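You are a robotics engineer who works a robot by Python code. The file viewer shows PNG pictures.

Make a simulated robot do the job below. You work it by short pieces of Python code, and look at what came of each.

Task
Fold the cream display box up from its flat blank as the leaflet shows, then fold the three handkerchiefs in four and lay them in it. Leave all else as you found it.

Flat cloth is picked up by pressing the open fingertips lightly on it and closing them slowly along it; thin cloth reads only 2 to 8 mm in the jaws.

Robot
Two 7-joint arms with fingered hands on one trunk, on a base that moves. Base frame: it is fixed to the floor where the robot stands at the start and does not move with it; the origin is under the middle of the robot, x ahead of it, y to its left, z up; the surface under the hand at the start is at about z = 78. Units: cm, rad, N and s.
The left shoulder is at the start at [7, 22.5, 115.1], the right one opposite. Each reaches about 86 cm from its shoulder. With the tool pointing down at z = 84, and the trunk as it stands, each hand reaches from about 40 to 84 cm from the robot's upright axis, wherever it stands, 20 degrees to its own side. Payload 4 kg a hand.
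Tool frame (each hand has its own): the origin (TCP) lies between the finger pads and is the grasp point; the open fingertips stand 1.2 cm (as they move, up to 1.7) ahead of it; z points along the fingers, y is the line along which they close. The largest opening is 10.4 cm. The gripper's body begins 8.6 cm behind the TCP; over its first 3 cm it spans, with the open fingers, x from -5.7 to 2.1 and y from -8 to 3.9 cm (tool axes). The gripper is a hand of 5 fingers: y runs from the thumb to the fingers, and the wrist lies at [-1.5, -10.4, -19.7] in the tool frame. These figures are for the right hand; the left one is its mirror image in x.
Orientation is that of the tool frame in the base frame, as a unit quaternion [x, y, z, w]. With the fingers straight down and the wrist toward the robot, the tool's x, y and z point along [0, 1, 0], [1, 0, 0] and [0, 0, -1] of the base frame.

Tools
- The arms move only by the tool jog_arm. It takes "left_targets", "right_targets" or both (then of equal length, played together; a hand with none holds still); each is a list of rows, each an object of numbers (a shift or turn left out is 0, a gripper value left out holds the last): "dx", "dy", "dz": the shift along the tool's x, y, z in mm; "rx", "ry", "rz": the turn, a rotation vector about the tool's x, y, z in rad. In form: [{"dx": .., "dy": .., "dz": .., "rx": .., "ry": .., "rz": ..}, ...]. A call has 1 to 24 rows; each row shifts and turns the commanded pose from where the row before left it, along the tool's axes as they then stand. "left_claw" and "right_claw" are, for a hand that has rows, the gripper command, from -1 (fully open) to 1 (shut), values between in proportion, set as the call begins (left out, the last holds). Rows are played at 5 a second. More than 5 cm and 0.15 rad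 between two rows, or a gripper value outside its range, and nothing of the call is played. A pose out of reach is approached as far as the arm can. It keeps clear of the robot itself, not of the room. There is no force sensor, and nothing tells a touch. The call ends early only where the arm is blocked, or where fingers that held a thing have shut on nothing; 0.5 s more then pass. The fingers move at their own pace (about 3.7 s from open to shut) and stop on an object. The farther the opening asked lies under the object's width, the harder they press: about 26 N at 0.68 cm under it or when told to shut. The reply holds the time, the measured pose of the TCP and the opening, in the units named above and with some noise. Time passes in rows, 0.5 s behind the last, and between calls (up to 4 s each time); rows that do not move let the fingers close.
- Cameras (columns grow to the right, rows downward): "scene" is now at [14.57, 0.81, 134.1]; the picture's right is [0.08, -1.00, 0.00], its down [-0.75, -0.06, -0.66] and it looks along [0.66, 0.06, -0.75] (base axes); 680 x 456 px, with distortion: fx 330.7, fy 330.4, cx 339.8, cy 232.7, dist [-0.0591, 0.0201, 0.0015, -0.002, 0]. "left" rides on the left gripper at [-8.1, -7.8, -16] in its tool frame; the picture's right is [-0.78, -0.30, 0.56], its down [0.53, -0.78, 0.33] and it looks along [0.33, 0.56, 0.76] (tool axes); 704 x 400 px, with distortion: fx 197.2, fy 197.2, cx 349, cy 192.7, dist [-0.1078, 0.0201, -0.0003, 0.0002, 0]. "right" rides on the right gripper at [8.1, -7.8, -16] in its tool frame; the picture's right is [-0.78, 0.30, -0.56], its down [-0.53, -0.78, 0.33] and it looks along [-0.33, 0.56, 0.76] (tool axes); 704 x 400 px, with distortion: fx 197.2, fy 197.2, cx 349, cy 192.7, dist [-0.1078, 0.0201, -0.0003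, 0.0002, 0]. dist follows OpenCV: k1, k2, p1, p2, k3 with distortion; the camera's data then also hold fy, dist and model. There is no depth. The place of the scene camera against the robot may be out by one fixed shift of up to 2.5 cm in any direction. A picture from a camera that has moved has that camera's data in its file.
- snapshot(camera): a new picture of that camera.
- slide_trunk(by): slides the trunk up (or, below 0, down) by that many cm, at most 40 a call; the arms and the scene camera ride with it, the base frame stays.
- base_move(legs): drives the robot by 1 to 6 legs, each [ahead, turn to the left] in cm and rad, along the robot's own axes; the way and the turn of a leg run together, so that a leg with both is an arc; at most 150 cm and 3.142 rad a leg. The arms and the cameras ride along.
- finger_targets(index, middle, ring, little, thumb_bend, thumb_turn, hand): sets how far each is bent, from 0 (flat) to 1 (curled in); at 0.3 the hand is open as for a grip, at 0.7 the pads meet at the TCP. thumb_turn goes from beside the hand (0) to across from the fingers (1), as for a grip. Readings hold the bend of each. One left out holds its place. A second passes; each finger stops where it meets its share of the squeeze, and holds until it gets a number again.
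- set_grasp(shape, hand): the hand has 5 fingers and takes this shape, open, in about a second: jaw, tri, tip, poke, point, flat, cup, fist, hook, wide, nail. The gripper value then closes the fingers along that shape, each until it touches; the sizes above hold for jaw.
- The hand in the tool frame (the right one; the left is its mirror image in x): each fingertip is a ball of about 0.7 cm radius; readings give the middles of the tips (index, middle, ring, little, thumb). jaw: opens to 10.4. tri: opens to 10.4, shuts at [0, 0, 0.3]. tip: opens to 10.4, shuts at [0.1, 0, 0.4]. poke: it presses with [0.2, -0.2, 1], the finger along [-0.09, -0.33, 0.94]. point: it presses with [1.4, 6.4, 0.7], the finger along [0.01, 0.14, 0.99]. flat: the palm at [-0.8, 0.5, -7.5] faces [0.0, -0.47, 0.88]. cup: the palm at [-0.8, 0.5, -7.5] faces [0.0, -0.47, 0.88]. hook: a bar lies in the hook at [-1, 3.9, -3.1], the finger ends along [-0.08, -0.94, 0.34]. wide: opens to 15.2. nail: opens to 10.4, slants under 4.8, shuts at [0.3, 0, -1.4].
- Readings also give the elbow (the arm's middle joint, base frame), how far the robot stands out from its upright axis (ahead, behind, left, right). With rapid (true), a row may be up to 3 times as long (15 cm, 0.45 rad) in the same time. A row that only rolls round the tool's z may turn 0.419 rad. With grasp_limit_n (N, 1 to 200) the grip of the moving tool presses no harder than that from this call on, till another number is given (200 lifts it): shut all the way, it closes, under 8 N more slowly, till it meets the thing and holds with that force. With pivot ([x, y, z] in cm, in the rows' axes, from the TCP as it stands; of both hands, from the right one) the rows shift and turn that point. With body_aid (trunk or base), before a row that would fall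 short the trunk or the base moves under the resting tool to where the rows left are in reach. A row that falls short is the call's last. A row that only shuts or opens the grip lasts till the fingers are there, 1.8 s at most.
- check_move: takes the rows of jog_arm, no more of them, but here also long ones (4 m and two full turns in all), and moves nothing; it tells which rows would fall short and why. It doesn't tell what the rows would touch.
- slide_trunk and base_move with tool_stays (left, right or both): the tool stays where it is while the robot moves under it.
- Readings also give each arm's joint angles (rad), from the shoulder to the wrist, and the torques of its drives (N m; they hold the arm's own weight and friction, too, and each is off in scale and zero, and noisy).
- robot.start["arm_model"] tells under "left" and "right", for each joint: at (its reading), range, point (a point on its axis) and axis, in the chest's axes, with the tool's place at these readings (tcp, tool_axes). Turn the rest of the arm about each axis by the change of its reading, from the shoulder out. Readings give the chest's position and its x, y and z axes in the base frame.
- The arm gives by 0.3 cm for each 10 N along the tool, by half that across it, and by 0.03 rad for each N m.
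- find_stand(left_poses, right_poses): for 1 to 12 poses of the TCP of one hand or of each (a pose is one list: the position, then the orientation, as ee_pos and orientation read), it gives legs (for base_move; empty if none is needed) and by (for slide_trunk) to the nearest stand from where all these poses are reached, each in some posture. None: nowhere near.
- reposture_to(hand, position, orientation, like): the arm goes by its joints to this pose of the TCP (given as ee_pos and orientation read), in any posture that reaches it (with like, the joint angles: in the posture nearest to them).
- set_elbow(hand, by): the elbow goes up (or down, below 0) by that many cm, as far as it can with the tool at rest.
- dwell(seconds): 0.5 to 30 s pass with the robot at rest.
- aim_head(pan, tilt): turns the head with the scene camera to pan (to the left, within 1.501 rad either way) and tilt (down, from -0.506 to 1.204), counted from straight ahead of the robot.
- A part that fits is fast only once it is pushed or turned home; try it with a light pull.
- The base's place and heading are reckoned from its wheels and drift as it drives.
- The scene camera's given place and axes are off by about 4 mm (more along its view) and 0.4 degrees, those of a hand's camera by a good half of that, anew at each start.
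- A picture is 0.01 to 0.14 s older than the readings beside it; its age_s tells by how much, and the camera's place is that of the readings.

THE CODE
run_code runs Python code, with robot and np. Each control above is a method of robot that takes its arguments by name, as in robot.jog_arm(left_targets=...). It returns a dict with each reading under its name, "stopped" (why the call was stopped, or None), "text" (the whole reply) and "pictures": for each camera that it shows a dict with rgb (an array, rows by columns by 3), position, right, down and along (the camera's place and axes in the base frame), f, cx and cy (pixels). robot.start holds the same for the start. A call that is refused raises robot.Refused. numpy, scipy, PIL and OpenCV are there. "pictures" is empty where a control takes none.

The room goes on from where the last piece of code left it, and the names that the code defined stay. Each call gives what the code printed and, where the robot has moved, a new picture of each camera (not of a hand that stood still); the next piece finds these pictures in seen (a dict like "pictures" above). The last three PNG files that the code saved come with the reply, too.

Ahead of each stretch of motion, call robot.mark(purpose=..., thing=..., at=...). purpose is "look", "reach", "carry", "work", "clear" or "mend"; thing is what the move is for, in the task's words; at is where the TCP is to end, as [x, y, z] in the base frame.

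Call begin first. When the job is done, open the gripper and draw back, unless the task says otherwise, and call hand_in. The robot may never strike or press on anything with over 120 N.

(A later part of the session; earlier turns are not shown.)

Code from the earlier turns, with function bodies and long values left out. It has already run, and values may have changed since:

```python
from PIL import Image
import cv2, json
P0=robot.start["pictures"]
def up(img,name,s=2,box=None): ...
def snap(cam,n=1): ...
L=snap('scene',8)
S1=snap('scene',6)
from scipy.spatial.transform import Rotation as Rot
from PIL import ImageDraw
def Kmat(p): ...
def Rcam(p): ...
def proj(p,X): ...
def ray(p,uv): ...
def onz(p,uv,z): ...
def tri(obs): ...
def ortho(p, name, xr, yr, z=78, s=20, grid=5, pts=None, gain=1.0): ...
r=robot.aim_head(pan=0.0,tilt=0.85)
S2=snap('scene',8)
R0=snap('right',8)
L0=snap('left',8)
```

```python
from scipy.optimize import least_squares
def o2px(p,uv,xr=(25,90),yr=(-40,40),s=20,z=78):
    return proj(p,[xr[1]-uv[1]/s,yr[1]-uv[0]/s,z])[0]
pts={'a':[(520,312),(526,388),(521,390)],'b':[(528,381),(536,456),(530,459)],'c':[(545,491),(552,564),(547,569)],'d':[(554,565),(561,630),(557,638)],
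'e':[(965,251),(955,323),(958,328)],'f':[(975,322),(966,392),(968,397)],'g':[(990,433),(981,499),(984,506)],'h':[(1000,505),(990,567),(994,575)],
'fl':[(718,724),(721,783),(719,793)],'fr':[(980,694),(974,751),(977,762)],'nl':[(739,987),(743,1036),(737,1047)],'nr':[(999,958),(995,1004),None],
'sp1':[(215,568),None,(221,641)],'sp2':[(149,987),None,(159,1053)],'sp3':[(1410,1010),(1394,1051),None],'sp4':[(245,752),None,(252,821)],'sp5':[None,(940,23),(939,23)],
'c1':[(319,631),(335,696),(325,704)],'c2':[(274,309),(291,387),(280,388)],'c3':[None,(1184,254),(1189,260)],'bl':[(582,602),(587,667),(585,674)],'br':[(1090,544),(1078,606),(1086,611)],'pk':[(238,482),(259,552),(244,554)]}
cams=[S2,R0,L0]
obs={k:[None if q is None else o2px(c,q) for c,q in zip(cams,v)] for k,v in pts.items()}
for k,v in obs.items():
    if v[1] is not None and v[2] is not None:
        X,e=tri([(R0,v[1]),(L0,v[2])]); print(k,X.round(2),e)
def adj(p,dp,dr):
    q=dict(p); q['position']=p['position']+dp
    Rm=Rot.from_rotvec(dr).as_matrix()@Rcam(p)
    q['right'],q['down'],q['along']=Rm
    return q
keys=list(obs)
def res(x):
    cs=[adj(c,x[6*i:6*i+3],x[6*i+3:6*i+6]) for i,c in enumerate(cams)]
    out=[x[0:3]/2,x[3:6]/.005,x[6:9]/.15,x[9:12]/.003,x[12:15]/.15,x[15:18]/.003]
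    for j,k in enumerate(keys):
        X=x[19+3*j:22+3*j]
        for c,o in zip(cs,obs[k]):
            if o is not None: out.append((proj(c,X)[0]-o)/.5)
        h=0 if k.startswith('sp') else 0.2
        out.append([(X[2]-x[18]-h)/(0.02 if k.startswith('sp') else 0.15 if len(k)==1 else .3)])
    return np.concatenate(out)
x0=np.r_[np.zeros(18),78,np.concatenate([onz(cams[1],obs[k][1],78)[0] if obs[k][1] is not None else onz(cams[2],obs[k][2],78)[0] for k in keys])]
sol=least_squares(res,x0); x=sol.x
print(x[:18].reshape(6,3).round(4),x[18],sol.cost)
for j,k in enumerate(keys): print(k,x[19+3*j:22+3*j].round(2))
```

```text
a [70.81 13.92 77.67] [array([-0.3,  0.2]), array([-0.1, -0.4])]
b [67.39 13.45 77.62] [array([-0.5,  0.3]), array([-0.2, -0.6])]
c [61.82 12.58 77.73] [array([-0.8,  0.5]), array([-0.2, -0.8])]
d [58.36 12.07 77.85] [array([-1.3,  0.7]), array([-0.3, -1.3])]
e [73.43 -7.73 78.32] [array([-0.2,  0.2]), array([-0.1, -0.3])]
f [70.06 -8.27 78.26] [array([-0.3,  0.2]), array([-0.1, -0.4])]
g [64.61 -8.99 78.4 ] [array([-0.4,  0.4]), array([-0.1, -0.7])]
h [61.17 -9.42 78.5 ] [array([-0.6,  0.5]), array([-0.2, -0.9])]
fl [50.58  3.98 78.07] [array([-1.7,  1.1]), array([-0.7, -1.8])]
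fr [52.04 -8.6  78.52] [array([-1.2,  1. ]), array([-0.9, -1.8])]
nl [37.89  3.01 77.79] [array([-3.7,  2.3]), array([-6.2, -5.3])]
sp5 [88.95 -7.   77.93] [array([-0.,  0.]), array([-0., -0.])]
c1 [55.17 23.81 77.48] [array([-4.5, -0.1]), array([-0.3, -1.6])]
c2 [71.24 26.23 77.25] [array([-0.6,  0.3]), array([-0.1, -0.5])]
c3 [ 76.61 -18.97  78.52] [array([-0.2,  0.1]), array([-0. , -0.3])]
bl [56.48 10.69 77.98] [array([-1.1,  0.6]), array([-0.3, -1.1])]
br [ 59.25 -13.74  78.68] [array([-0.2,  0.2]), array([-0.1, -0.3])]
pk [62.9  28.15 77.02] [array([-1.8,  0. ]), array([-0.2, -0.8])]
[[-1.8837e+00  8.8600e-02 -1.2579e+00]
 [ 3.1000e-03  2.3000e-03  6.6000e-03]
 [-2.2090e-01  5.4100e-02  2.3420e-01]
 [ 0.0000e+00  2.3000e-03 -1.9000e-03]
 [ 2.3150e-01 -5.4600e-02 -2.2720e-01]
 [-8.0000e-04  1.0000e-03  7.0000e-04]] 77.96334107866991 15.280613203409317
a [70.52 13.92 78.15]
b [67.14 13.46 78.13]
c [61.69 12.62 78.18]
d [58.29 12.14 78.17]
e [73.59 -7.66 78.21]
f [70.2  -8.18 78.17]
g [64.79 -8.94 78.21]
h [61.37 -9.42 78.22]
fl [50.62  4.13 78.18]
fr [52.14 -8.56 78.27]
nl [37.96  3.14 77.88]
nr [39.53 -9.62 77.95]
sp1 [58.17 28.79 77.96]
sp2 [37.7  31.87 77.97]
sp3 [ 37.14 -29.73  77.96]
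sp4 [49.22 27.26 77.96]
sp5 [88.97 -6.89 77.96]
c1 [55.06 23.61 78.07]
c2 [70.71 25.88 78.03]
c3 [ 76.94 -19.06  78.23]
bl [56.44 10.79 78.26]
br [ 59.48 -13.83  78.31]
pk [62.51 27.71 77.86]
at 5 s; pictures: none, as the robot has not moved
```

```python
CAL={}
for i,n in enumerate(['scene','right','left']):
    c=cams[i]; dp=x[6*i:6*i+3]; dr=x[6*i+3:6*i+6]
    Rm=Rot.from_rotvec(dr).as_matrix()
    CAL[n]=(dp.copy() if n=='scene' else Rcam(c)@dp, Rm)
def fix(p,n):
    q=dict(p); dp,Rm=CAL[n]; R=Rcam(p)
    q['position']=np.array(p['position'])+(dp if n=='scene' else R.T@dp)
    q['right'],q['down'],q['along']=Rm@R
    return q
def cs(n,k=4): return fix(snap(n,k),n)
BC=np.array([65.95,2.24]); BT=np.radians(8.15)
def B(u,v,z=0,C=None,T=None):
    C=BC if C is None else C; T=BT if T is None else T
    return np.array([C[0]+u*np.cos(T)-v*np.sin(T),C[1]+u*np.sin(T)+v*np.cos(T),78+z])
def toB(X):
    d=np.array(X)[:2]-BC; return np.array([d[0]*np.cos(BT)+d[1]*np.sin(BT),-d[0]*np.sin(BT)+d[1]*np.cos(BT),X[2]-78])
def orthoB(p,name,ur,vr,z=0.2,s=30,grid=2,gain=1.0):
    H=int((ur[1]-ur[0])*s);W=int((vr[1]-vr[0])*s)
    us=ur[1]-(np.arange(H)+.5)/s; vs=vr[1]-(np.arange(W)+.5)/s
    U,V=np.meshgrid(us,vs,indexing='ij'); U=U.ravel();V=V.ravel()
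    X=np.stack([BC[0]+U*np.cos(BT)-V*np.sin(BT),BC[1]+U*np.sin(BT)+V*np.cos(BT),np.full(U.size,78+z)],1)
    uv=np.nan_to_num(proj(p,X),nan=-10).astype(np.float32)
    raw=cv2.remap(p['rgb'],uv[:,0].reshape(H,W),uv[:,1].reshape(H,W),cv2.INTER_CUBIC)
    im=Image.fromarray(np.clip(raw*gain,0,255).astype(np.uint8));d=ImageDraw.Draw(im)
    for a in np.arange(np.ceil(ur[0]/grid)*grid,ur[1]+.01,grid):
        v=(ur[1]-a)*s; d.text((2,v-5),f"{a:g}",fill=(255,255,0))
        for b in np.arange(np.ceil(vr[0]/grid)*grid,vr[1]+.01,grid):
            u=(vr[1]-b)*s; d.line([u-2,v,u+2,v],fill=(255,0,0)); d.line([u,v-2,u,v+2],fill=(255,0,0))
    for b in np.arange(np.ceil(vr[0]/grid)*grid,vr[1]+.01,grid):
        d.text(((vr[1]-b)*s-4,2),f"{b:g}",fill=(255,255,0))
    if name: im.save(name)
    return raw
S2c,R0c,L0c=fix(S2,'scene'),fix(R0,'right'),fix(L0,'left')
a=orthoB(R0c,'b1.png',(-16,16),(-26,26)); b=orthoB(L0c,'b2.png',(-16,16),(-26,26))
ortho(fix(S1,'scene'),'o1.png',(10,100),(-20,130),z=78,s=11,grid=10)
```

```text
at 5 s; pictures: b1.png, b2.png, o1.png
```

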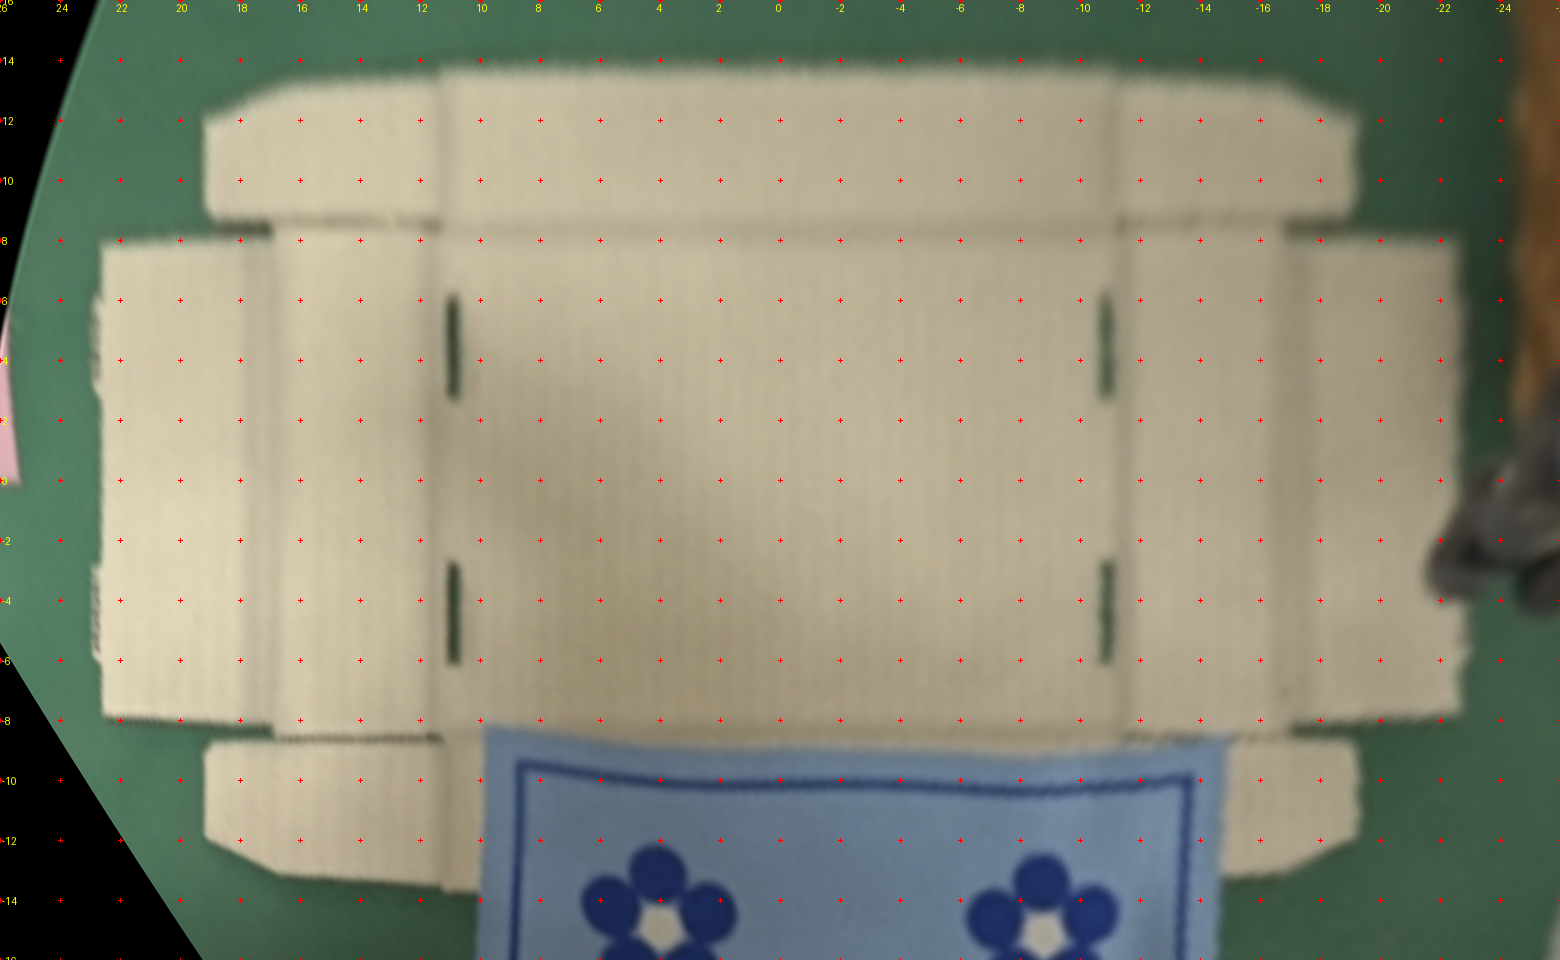

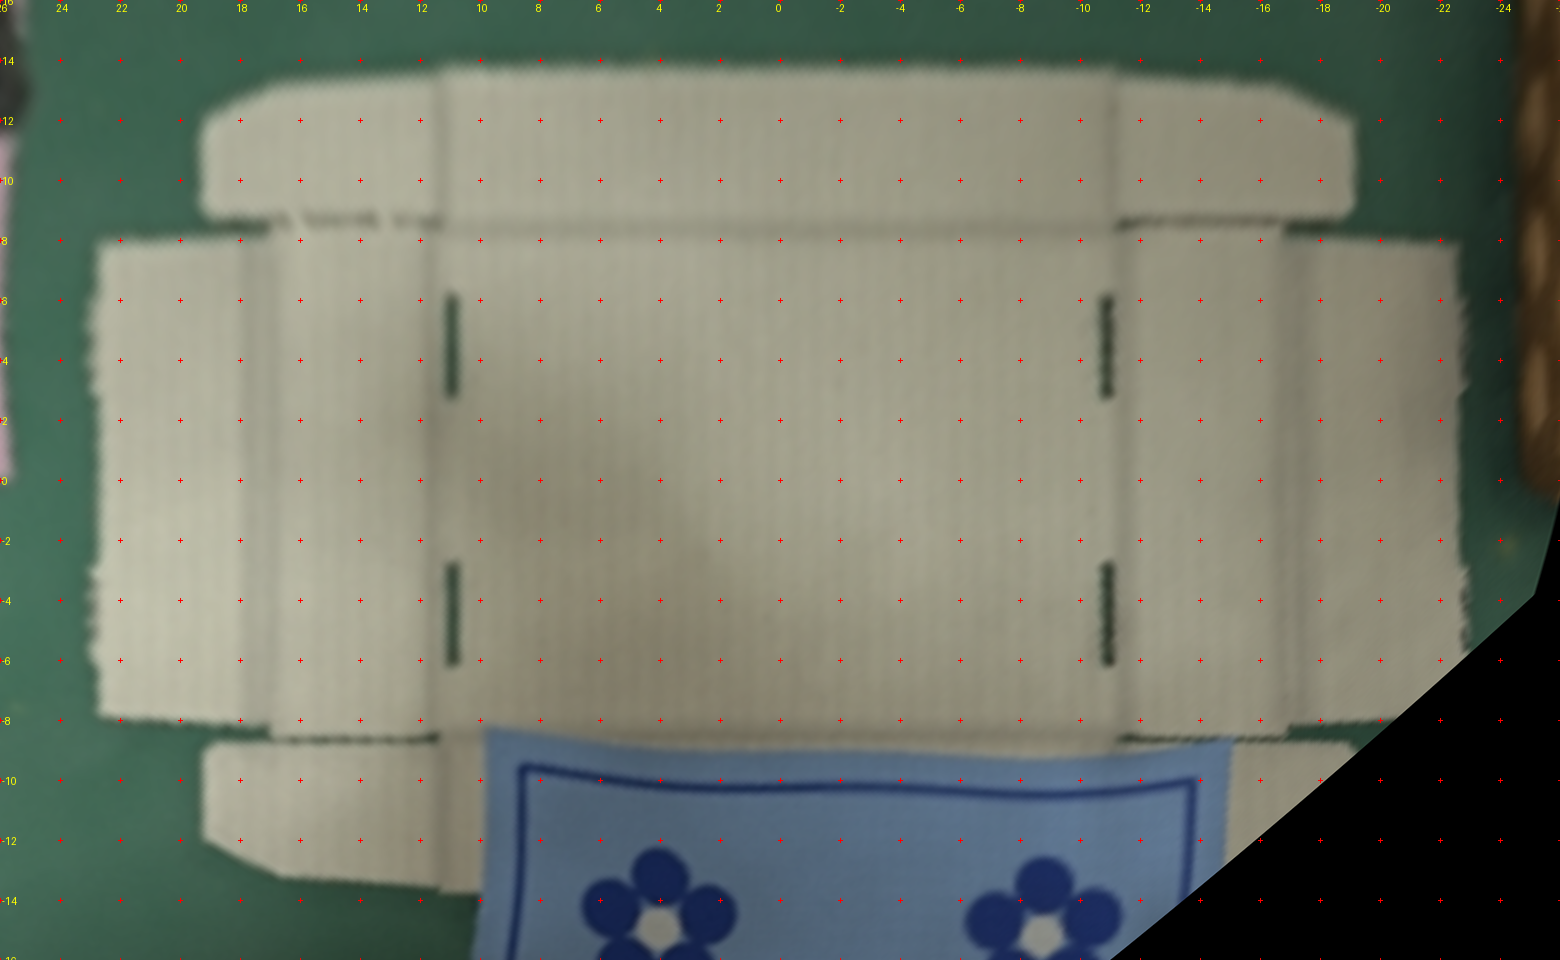

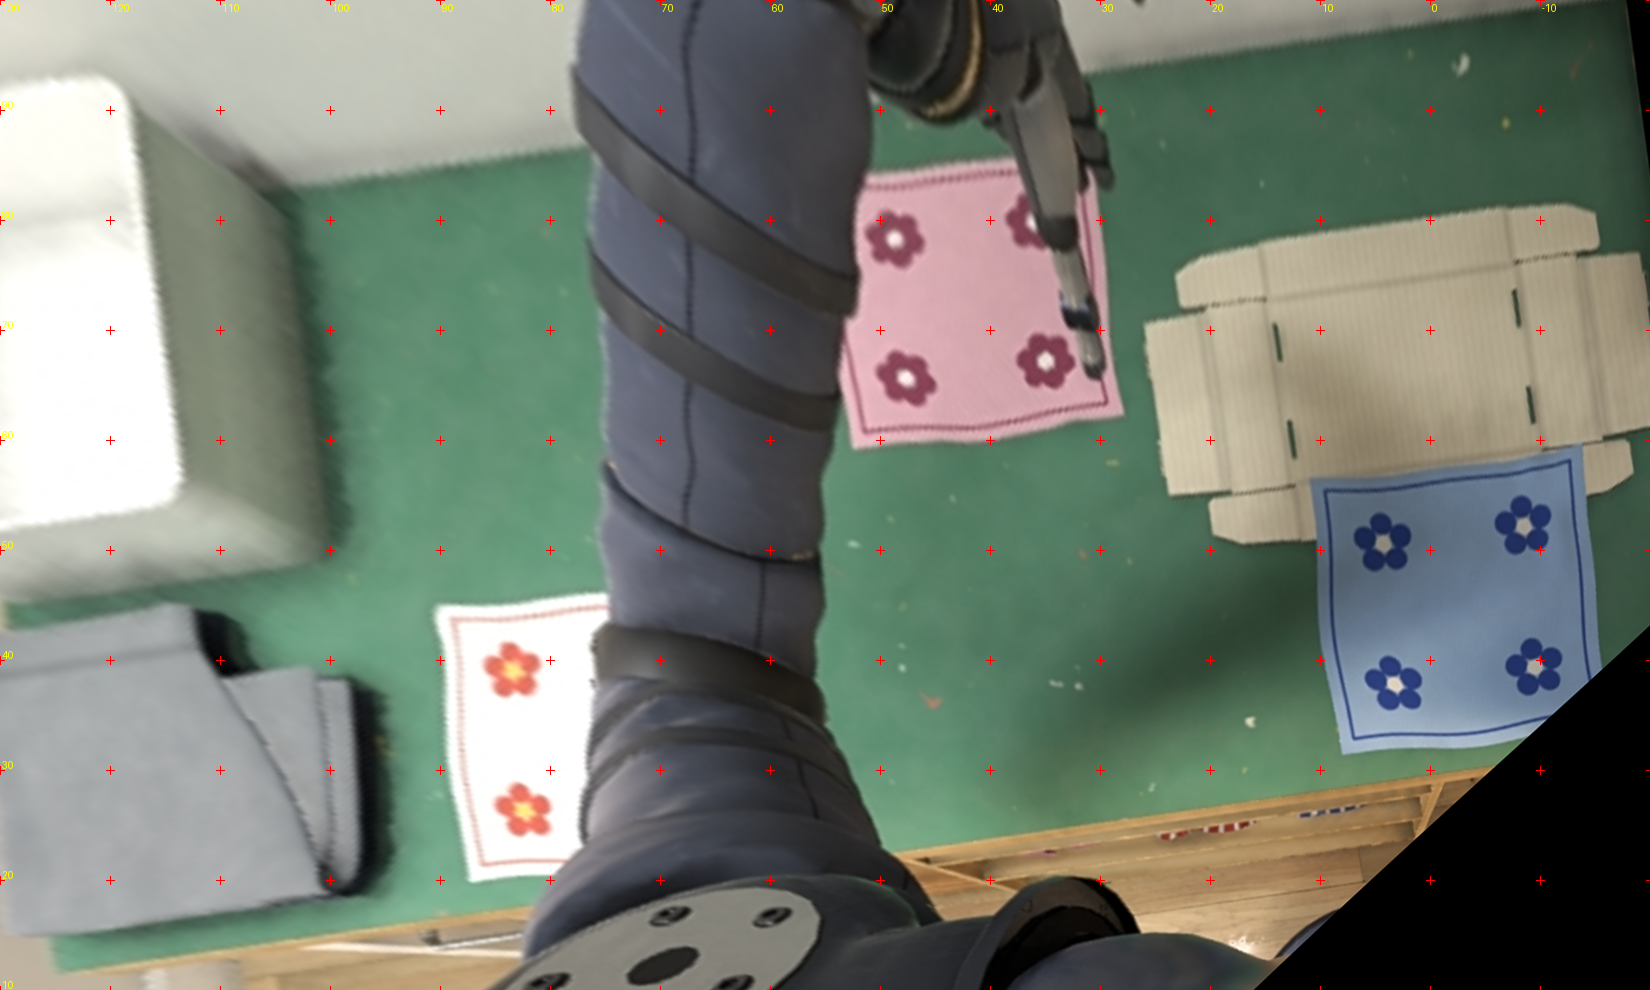

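```python
a=Image.fromarray(R0['rgb']).crop((290,140,470,320)).resize((900,900),Image.LANCZOS)
b=Image.fromarray(L0['rgb']).crop((240,140,420,320)).resize((900,900),Image.LANCZOS)
im=Image.new('RGB',(1800,900)); im.paste(a,(0,0)); im.paste(b,(900,0)); im.save('f.png')
Lc=fix(L,'scene'); S0c=fix(P0['scene'],'scene')
# shelf front corners
print('shelf',tri([(Lc,(198,326)),(S0c,(266,31)),(S2c,(229,32)),(fix(S1,'scene'),(557,51))]))
print('shelf R',tri([(Lc,(420,308)),(S0c,(518,30)),(S2c,(479,25))]))
ortho(S2c,'o1.png',(20,105),(-65,65),z=78,s=13,grid=10)
print([m for m in dir(robot) if not m.startswith('_')])
```

```text
shelf (array([ 74.14992098,  19.23144631, 114.04928642]), [array([0.7, 0.5]), array([-0.4,  0.1]), array([0.3, 0.2]), array([-0.1, -1.2])])
shelf R (array([ 78.74670716, -24.40493805, 114.44694072]), [array([0.4, 0.1]), array([-0.8,  0.9]), array([ 0.1, -1.1])])
['Refused', 'start']
at 5 s; pictures: f.png, o1.png
```

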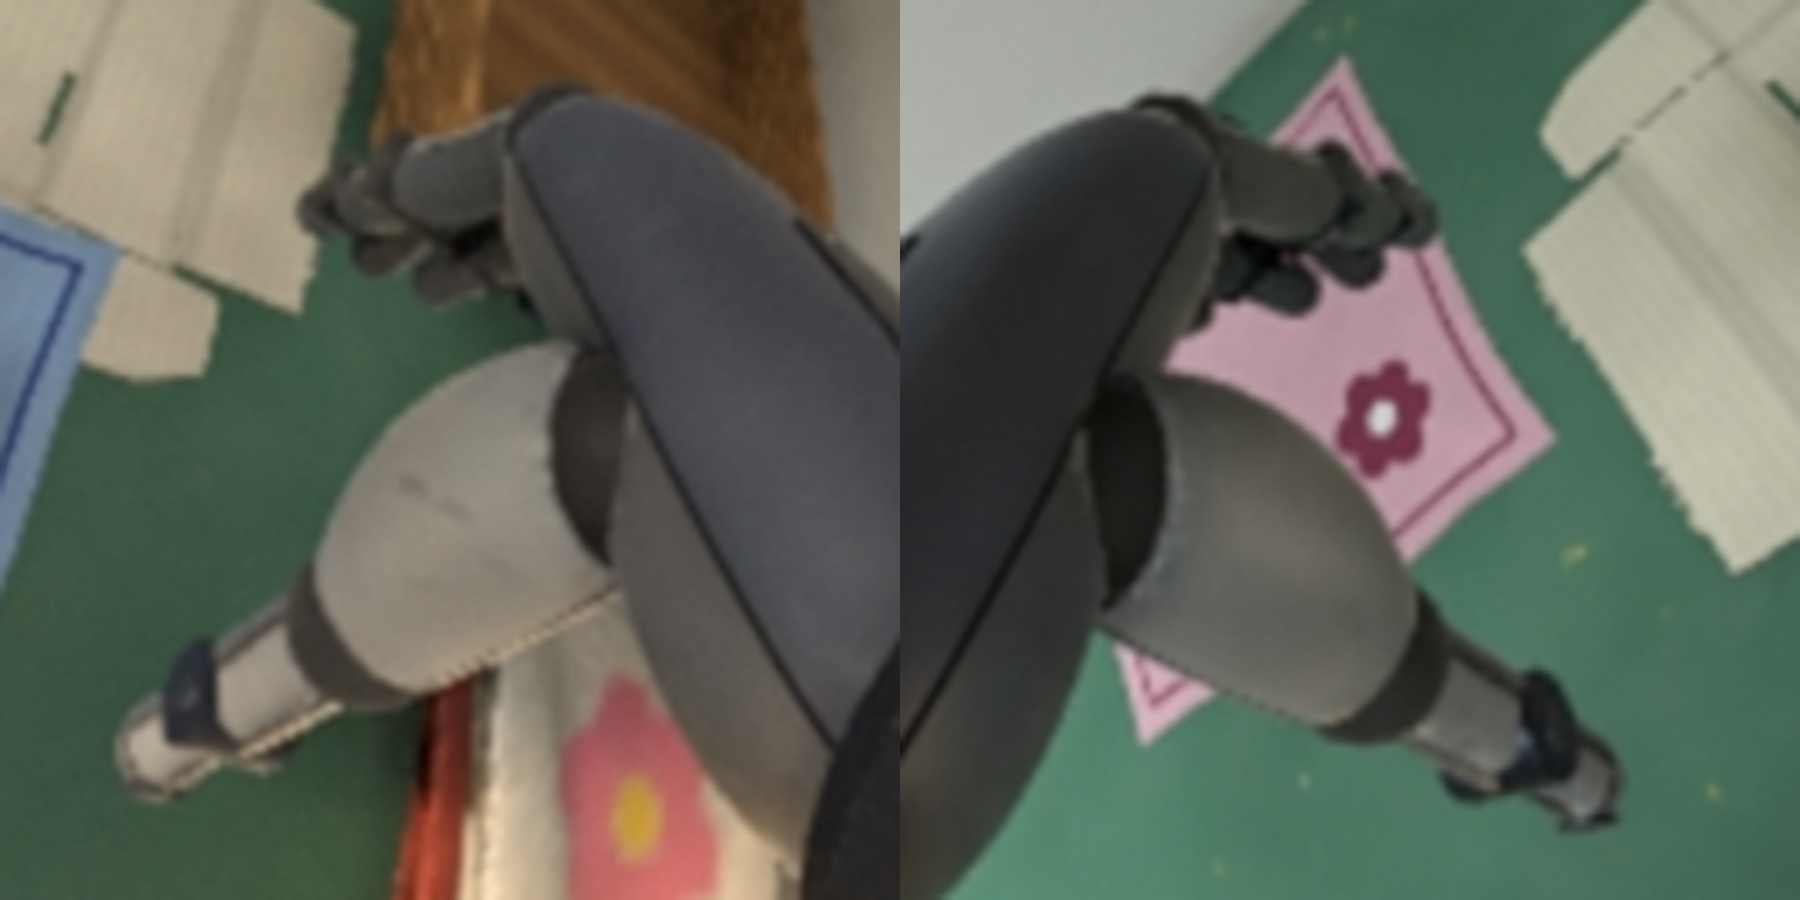

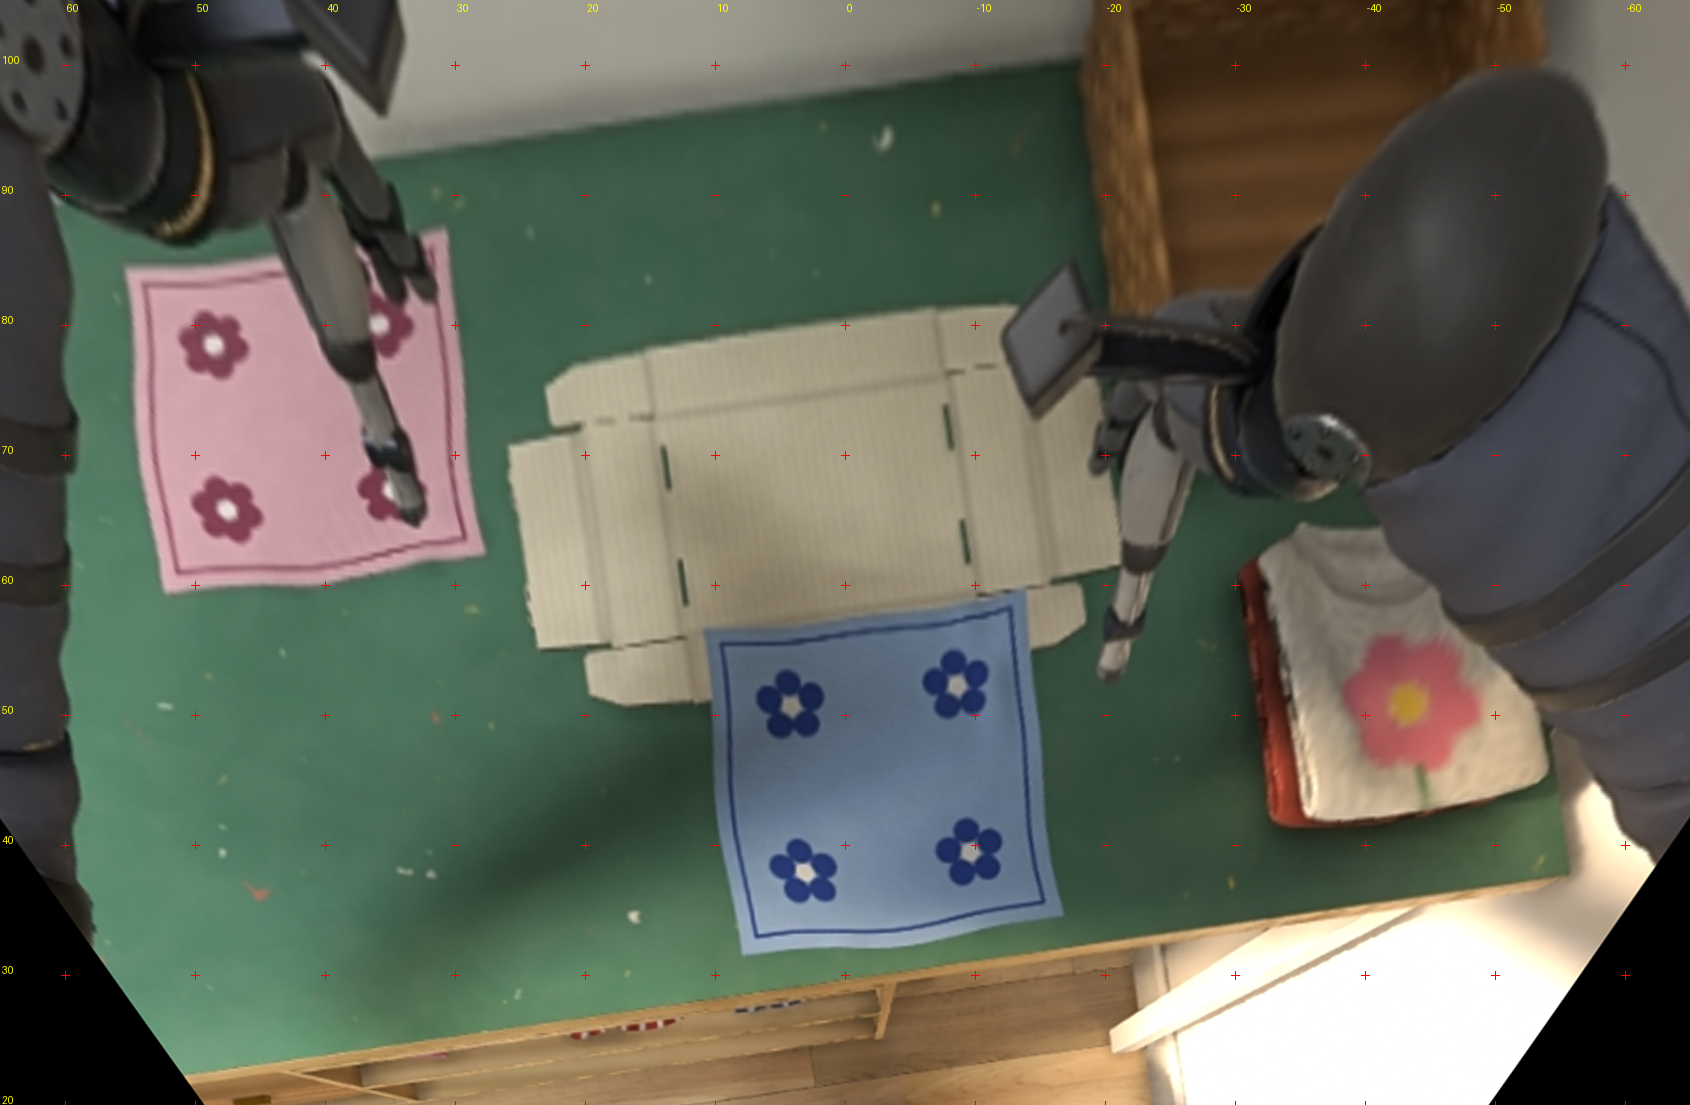

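```python
from scipy.spatial.transform import Slerp
from scipy.interpolate import PchipInterpolator
RSTD=Rot.from_matrix(np.array([[0,1,0],[1,0,0],[0,0,-1.]]).T)
def ori(yaw=0,pitch=0,roll=0):
    # deg; yaw: heading of tool y; pitch>0: fingers point toward tool +y; roll>0: toward tool +x
    return Rot.from_euler('z',yaw,degrees=True)*RSTD*Rot.from_euler('x',-pitch,degrees=True)*Rot.from_euler('y',roll,degrees=True)
ST=dict(r)
CMD={h:(np.array(ST[h+'_ee_pos'],float),Rot.from_quat(ST[h+'_orientation'])) for h in('left','right')}
def meas(h,s=None):
    s=ST if s is None else s
    return np.array(s[h+'_ee_pos'],float),Rot.from_quat(s[h+'_orientation'])
def tips(h,s=None):
    s=ST if s is None else s
    p,R=meas(h,s); return p+R.apply(np.array(s[h+'_fingertips']))
AM=robot.start['arm_model']
def fk(h,q,chest=None):
    m=AM[h]; chest=np.array(ST['chest position']) if chest is None else chest
    A=np.array(ST['chest axes']).T
    Rm=np.eye(3);t=np.zeros(3);P=[];Ax=[]
    for i in range(7):
        a=np.array(m['axis'][i]);a=a/np.linalg.norm(a);p=np.array(m['point'][i])
        P.append(Rm@p+t);Ax.append(Rm@a)
        Ri=Rot.from_rotvec(a*(q[i]-m['at'][i])).as_matrix()
        t=Rm@(p-Ri@p)+t;Rm=Rm@Ri
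    tcp=Rm@np.array(m['tcp'])+t;Rt=Rm@np.array(m['tool_axes']).T
    return A@tcp+chest,Rot.from_matrix(A@Rt),np.array(P)@A.T+chest,np.array(Ax)@A.T
def dense(start,wps,n=None,step=3.5,rstep=0.12,ease=True):
    W=[start]+list(wps)
    P=np.array([w[0] for w in W],float); Rs=Rot.concatenate([w[1] for w in W])
    seg=np.array([max(np.linalg.norm(P[i+1]-P[i])/step,(Rs[i].inv()*Rs[i+1]).magnitude()/rstep,1e-3)*(W[i+1][2] if len(W[i+1])>2 else 1) for i in range(len(W)-1)])
    T=np.r_[0,np.cumsum(seg)]
    if n is None: n=max(1,int(np.ceil(T[-1]*(1.15 if ease else 1)+(1 if ease else 0))))
    s=np.arange(1,n+1)/n
    if ease and n>2:
        w=np.minimum(1,np.minimum(np.arange(n)+.8,n-np.arange(n)-.4)/max(1.,min(2.2,n/3))); s=np.cumsum(w)/w.sum()
    t=np.clip(s*T[-1],0,T[-1])
    pp=PchipInterpolator(T,P)(t) if len(W)>2 else P[0]+(P[1]-P[0])*s[:,None]
    rr=Slerp(T,Rs)(t)
    return [(pp[i],rr[i]) for i in range(n)]
def rows(start,poses):
    out=[];p,R=start
    for q,Q in poses:
        d=R.inv().apply(q-p)*10;rv=(R.inv()*Q).as_rotvec()
        out.append(dict(dx=float(d[0]),dy=float(d[1]),dz=float(d[2]),rx=float(rv[0]),ry=float(rv[1]),rz=float(rv[2])));p,R=q,Q
    return out
def report(hs=('left','right')):
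    for h in hs:
        p,R=meas(h);c,Rc=CMD[h]
        print(h,'pos',p.round(2),'err',(p-c).round(2),'rot err',(R*Rc.inv()).as_rotvec().round(3),'w',ST[h+'_width'],ST[h+'_shape'],'bend',ST[h+'_bend'])
        print('   q',ST[h+'_joint angles'],'tq',ST[h+'_joint torques'],'elbow',ST[h+'_elbow'])
LOG=[]
def take(r):
    global ST
    ST=dict(r); LOG.append({k:v for k,v in r.items() if k!='pictures'})
    if r.get('stopped'): print('STOPPED:',r['stopped'])
    return r
def play(L=None,R=None,lc=None,rc=None,quiet=False,**kw):
    n=max(len(L or []),len(R or []))
    if L: L=list(L)+[L[-1]]*(n-len(L))
    if R: R=list(R)+[R[-1]]*(n-len(R))
    k=int(np.ceil(n/24)); cuts=np.round(np.linspace(0,n,k+1)).astype(int)
    for a,b in zip(cuts[:-1],cuts[1:]):
        args=dict(kw)
        if L:
            args['left_targets']=rows(CMD['left'],L[a:b])
            if lc is not None: args['left_claw']=float(lc)
        if R:
            args['right_targets']=rows(CMD['right'],R[a:b])
            if rc is not None: args['right_claw']=float(rc)
        r=take(robot.jog_arm(**args))
        if L: CMD['left']=L[b-1][:2]
        if R: CMD['right']=R[b-1][:2]
        if r.get('stopped'):
            print(r['text'][:600]); report(); raise RuntimeError('stopped')
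    if not quiet: report([h for h,z in(('left',L),('right',R)) if z])
    return r
def go(L=None,R=None,n=None,step=3.5,rstep=0.12,ease=True,**kw):
    if n is None:
        n=max(len(dense(CMD[h],w,None,step,rstep,ease)) for h,w in(('left',L),('right',R)) if w)
    return play(dense(CMD['left'],L,n,step,rstep,ease) if L else None,dense(CMD['right'],R,n,step,rstep,ease) if R else None,**kw)
def chk(L=None,R=None):
    args={}
    n=max(len(L or []),len(R or []))
    if L: args['left_targets']=rows(CMD['left'],[w[:2] for w in list(L)+[L[-1]]*(n-len(L))])
    if R: args['right_targets']=rows(CMD['right'],[w[:2] for w in list(R)+[R[-1]]*(n-len(R))])
    r=robot.check_move(**args); return r
for h in('left','right'):
    p,R,P,Ax=fk(h,ST[h+'_joint angles']);print(p.round(2),ST[h+'_ee_pos'],P.round(1))
print(toB([56.44,10.79,78]),toB([31.7,8.0,78]),toB([34.9,-16.7,78]),toB([59.48,-13.83,78]))
YB=np.degrees(BT)
c=chk(L=[(B(-23.5,7,6),ori(YB)),(B(-23.5,7,1),ori(YB)),(B(-18,47,1),ori(YB))])
print(c)
```

```text
[55.45 22.97 95.45] [55.46, 22.98, 95.41] [[  7.   15.5 115.1]
 [  7.   22.5 115.1]
 [ 12.4  28.9 109.9]
 [ 26.7  43.   98.3]
 [ 33.7  37.7 103.3]
 [ 45.   24.4 115.2]
 [ 48.3  24.5 110.8]]
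[ 49.21 -15.21  92.54] [49.2, -15.21, 92.52] [[  7.  -15.5 115.1]
 [  7.  -22.5 115.1]
 [ 12.9 -29.2 110.8]
 [ 28.1 -43.6 100.9]
 [ 32.8 -35.2 104.2]
 [ 38.8 -16.7 112.3]
 [ 42.1 -16.7 107.9]]
[-8.20186014  9.8118342   0.        ] [-33.08751881  10.55728179   0.        ] [-33.42143667 -14.34690459   0.        ] [ -8.68282083 -14.99047773   0.        ]
{'stopped': None, 'text': 'every row is in reach\nleft fingertips at the last pose, as now bent (base frame): [[47.3, 46.4, 78.7], [47.1, 48.1, 78.6], [47.0, 49.8, 79.0], [46.5, 51.3, 80.9], [35.6, 45.4, 78.8]]', 'every row is in reach': '', 'left fingertips at the last pose, as now bent (base frame)': [[47.3, 46.4, 78.7], [47.1, 48.1, 78.6], [47.0, 49.8, 79.0], [46.5, 51.3, 80.9], [35.6, 45.4, 78.8]], 'pictures': {}}
at 5 s; pictures: scene
```

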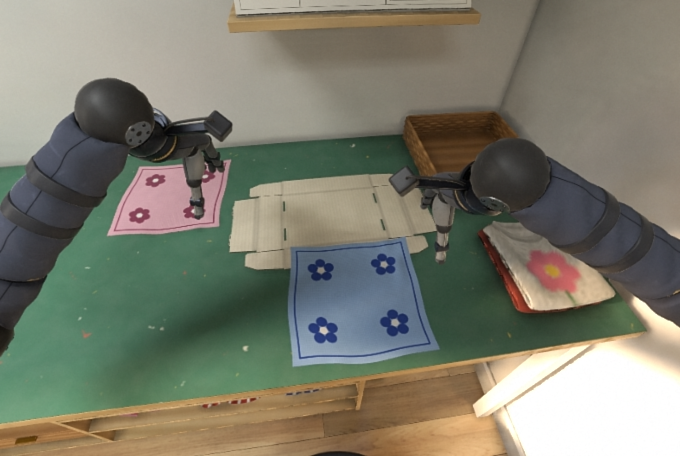

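```python
Od=ori(YB-5,-0.7)
p1=B(-21.3,7.0,1.2)
robot.mark(purpose="reach",thing="blue handkerchief (it lies on the blank)",at=p1.tolist())
go(L=[(B(-20.5,8.5,6),Od),(B(-21.3,7.0,2.5),Od,1.5),(p1,Od,4)])
print(tips('left').round(2)); print(ST['left_fingertips'])
```

```text
left pos [43.92  6.12 79.24] err [ 0.05 -0.03  0.04] rot err [ 0.002 -0.008 -0.001] w 10.37 jaw bend [0.3, 0.3, 0.3, 0.3, 0.3, 0.97]
   q [0.517, 0.422, -1.031, 2.126, 0.091, -1.728, 1.134] tq [9.3, 0.87, 4.37, 5.3, -0.52, 0.42, 0.15] elbow [23.1, 34.5, 88.9]
[[49.73  5.85 78.93]
 [49.72  7.47 78.86]
 [49.75  9.28 79.14]
 [49.35 10.76 81.06]
 [38.    5.82 79.08]]
[[-0.58, 5.79, 0.28], [1.04, 5.87, 0.36], [2.84, 5.99, 0.08], [4.34, 5.66, -1.84], [0.02, -5.93, 0.18]]
at 7 s; pictures: scene, left
```

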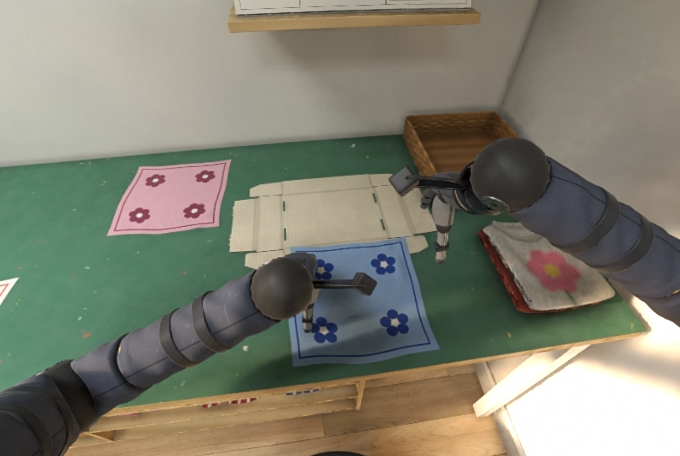

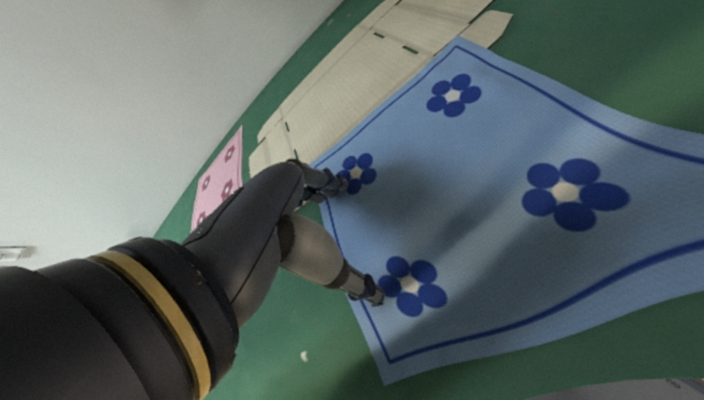

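```python
def jac(h,s=None,pt=None):
    s=ST if s is None else s
    p,R,P,Ax=fk(h,s[h+'_joint angles'],np.array(s['chest position']))
    if pt is not None: p=pt
    return np.cross(Ax,(p-P)/100),Ax
def dforce(h,s0,s1=None):
    s1=ST if s1 is None else s1
    Jv,_=jac(h,s1); dt=np.array(s1[h+'_joint torques'])-np.array(s0[h+'_joint torques'])
    return (-np.linalg.lstsq(Jv,dt,rcond=None)[0]).round(1)
s0=dict(ST)
Od=ori(YB-5,1.0)
go(L=[(B(-21.3,7.0,0.9),Od)],n=2)
print(tips('left').round(2)); print(ST['left_fingertips'],dforce('left',s0))
```

```text
left pos [43.91  6.09 79.08] err [ 0.04 -0.06  0.18] rot err [-0.    -0.002  0.002] w 10.37 jaw bend [0.3, 0.3, 0.3, 0.3, 0.3, 0.97]
   q [0.508, 0.428, -1.044, 2.131, 0.056, -1.712, 1.145] tq [8.39, 0.09, 3.73, 4.19, -0.25, 0.3, 0.16] elbow [22.8, 34.6, 88.8]
[[49.73  5.84 78.91]
 [49.72  7.46 78.84]
 [49.73  9.26 79.12]
 [49.28 10.74 81.03]
 [37.96  5.72 78.75]]
[[-0.58, 5.79, 0.28], [1.04, 5.87, 0.36], [2.84, 5.99, 0.08], [4.34, 5.66, -1.84], [-0.03, -5.97, 0.21]] [-1.7  2.4  4.1]
at 8 s; pictures: scene
```

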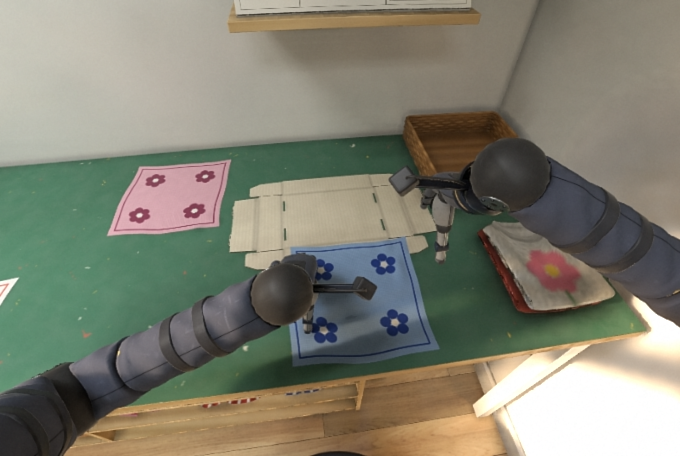

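```python
robot.mark(purpose="carry",thing="blue handkerchief, off the blank",at=B(-17,47,0.9).tolist())
go(L=[(B(-21.3,21.0,0.9),Od)],step=1.6)
print(tips('left').round(2))
```

```text
left pos [41.9  19.78 79.11] err [ 0.01 -0.23  0.21] rot err [-0.    -0.005 -0.004] w 9.64 jaw bend [0.3, 0.3, 0.3, 0.3, 0.36, 0.97]
   q [0.335, 0.902, -0.85, 2.323, 0.239, -1.431, 1.136] tq [5.98, 8.25, 4.96, 3.02, -0.39, -0.41, 0.04] elbow [15.4, 47.5, 95.2]
[[47.72 19.5  78.96]
 [47.72 21.12 78.88]
 [47.74 22.92 79.16]
 [47.29 24.4  81.08]
 [36.19 19.63 78.85]]
at 11 s; pictures: scene, left
```

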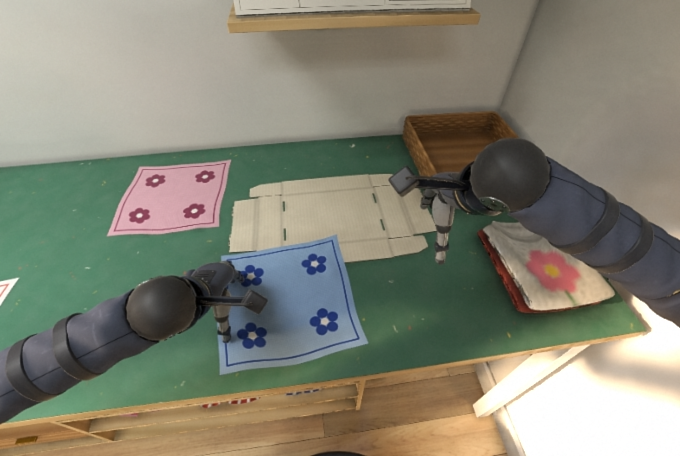

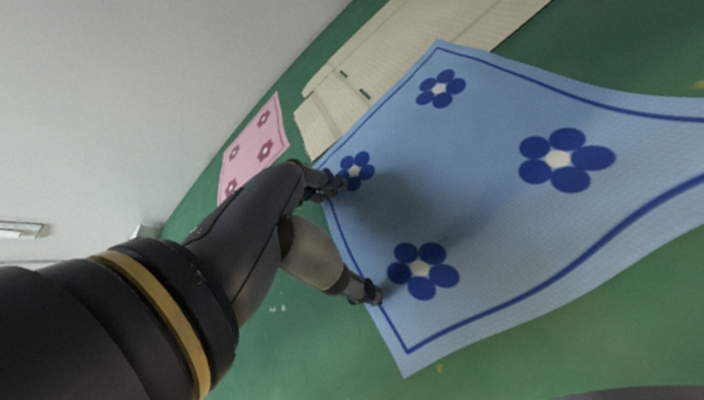

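```python
pl=cs('left'); ps=cs('scene')
ortho(pl,'o1.png',(25,65),(-10,35),z=78.1,s=22,pts=tips('left'))
ortho(ps,'o2.png',(25,85),(-25,35),z=78.1,s=18,pts=tips('left'))
print(ST['left_fingertips'])
```

```text
[[-0.58, 5.79, 0.28], [1.04, 5.87, 0.36], [2.84, 5.99, 0.08], [4.34, 5.66, -1.84], [0.14, -5.71, 0.13]]
at 13 s; pictures: o1.png, o2.png
```

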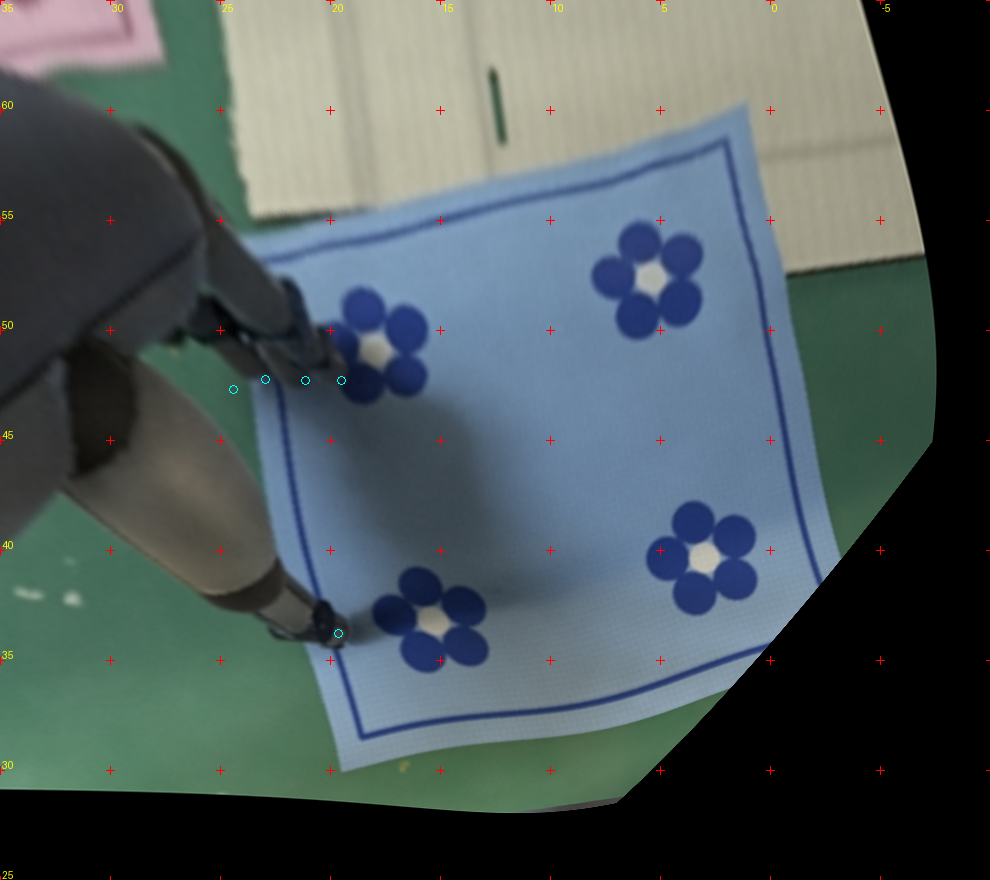

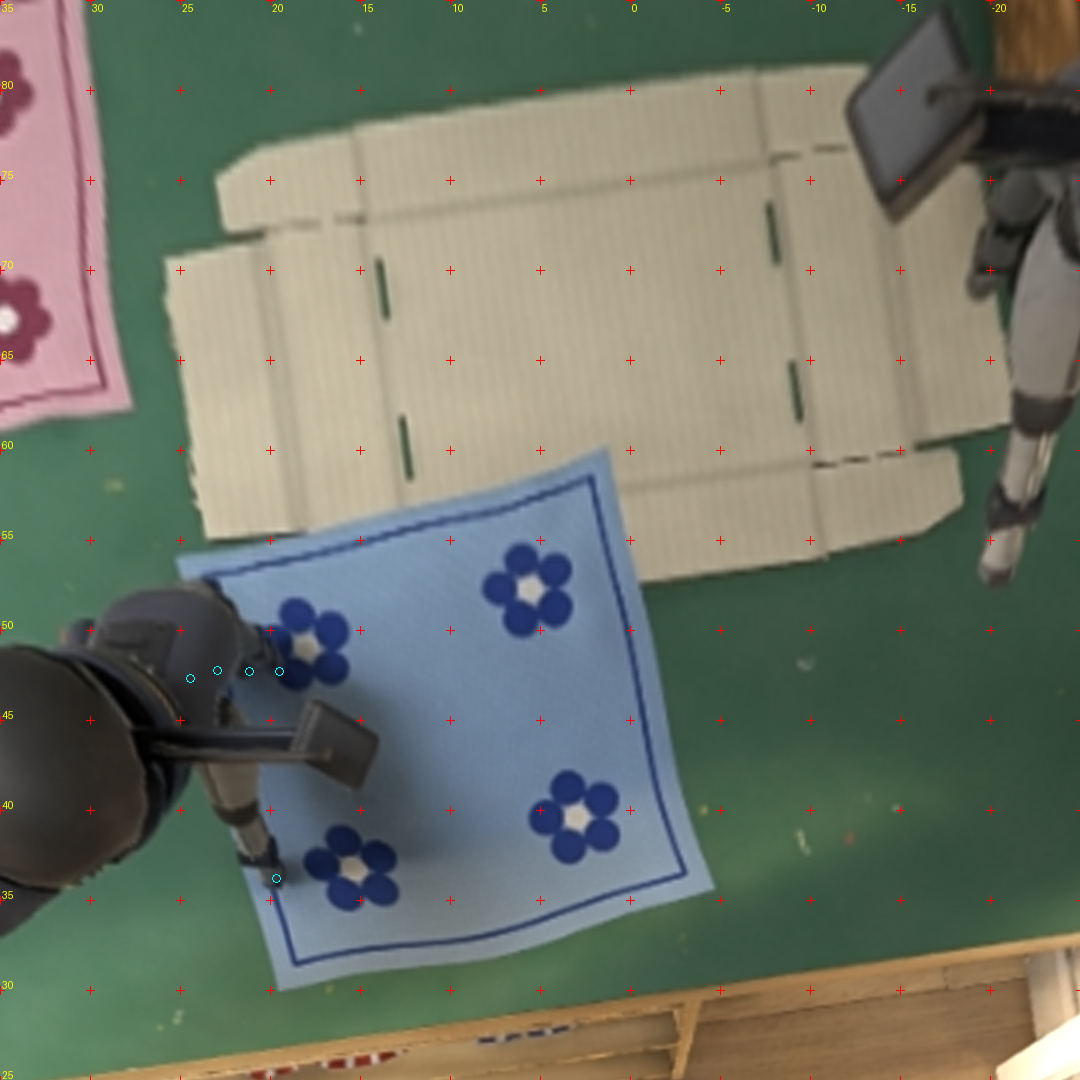

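```python
Oh=ori(80,1.0)
ph=B(-1.5,-13.5,4)
print(chk(R=[(ph,Oh),(B(-1.5,-13.5,1),Oh),(B(-14.5,-14.5,1),Oh)])['text'])
Od2=ori(YB-5,2.2)
print(chk(L=[(B(-18,47,0.85),Od2)])['text'])
```

```text
every row is in reach
right fingertips at the last pose, as now bent (base frame): [[54.1, -8.4, 78.8], [55.8, -8.6, 78.7], [57.4, -8.9, 79.1], [58.9, -9.3, 81.0], [52.6, -20.0, 78.7]]
every row is in reach
left fingertips at the last pose, as now bent (base frame): [[47.3, 45.9, 78.8], [47.3, 47.6, 78.7], [47.3, 49.3, 79.1], [46.8, 50.8, 81.0], [35.9, 45.8, 78.4]]
at 15 s; pictures: scene
```

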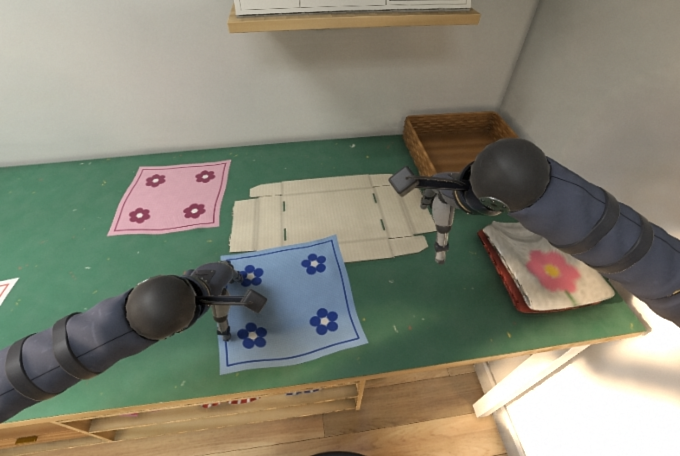

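```python
go(L=[(B(-21.0,24.0,0.85),Od2),(B(-18,48,0.85),Od2)],R=[(B(-4,-14,8),ori(65,1)),(B(-1.5,-13.5,2.6),Oh,1.6)],n=20)
print(tips('left').round(2),tips('right').round(2))
ps=cs('scene')
ortho(ps,'o2.png',(20,90),(-30,70),z=78.1,s=15,pts=tips('left'))
```

```text
left pos [41.24 47.09 79.07] err [-0.09 -0.11  0.22] rot err [0.002 0.004 0.004] w 9.56 jaw bend [0.3, 0.3, 0.3, 0.3, 0.37, 0.96]
   q [0.024, 1.738, -0.756, 1.99, 0.463, -0.356, 1.297] tq [3.88, 15.33, 4.95, -0.95, -0.34, -0.45, -0.21] elbow [8.4, 55.3, 119.4]
right pos [ 66.35 -11.41  80.65] err [-0.03 -0.07  0.05] rot err [-0.003 -0.    -0.002] w 10.37 jaw bend [0.3, 0.3, 0.3, 0.3, 0.3, 0.97]
   q [1.101, 0.298, -0.929, 0.773, 1.513, -1.26, -1.164] tq [24.01, 1.77, 3.89, 3.74, 0.52, 0.44, -0.13] elbow [36.1, -30.7, 101.8]
[[47.06 46.86 78.99]
 [47.05 48.48 78.91]
 [47.05 50.28 79.2 ]
 [46.57 51.75 81.11]
 [35.68 46.71 78.62]] [[ 66.84  -5.57  80.38]
 [ 68.45  -5.8   80.34]
 [ 70.09  -6.15  80.69]
 [ 71.54  -6.55  82.62]
 [ 65.31 -17.19  80.37]]
at 22 s; pictures: scene, right, left, o2.png
```

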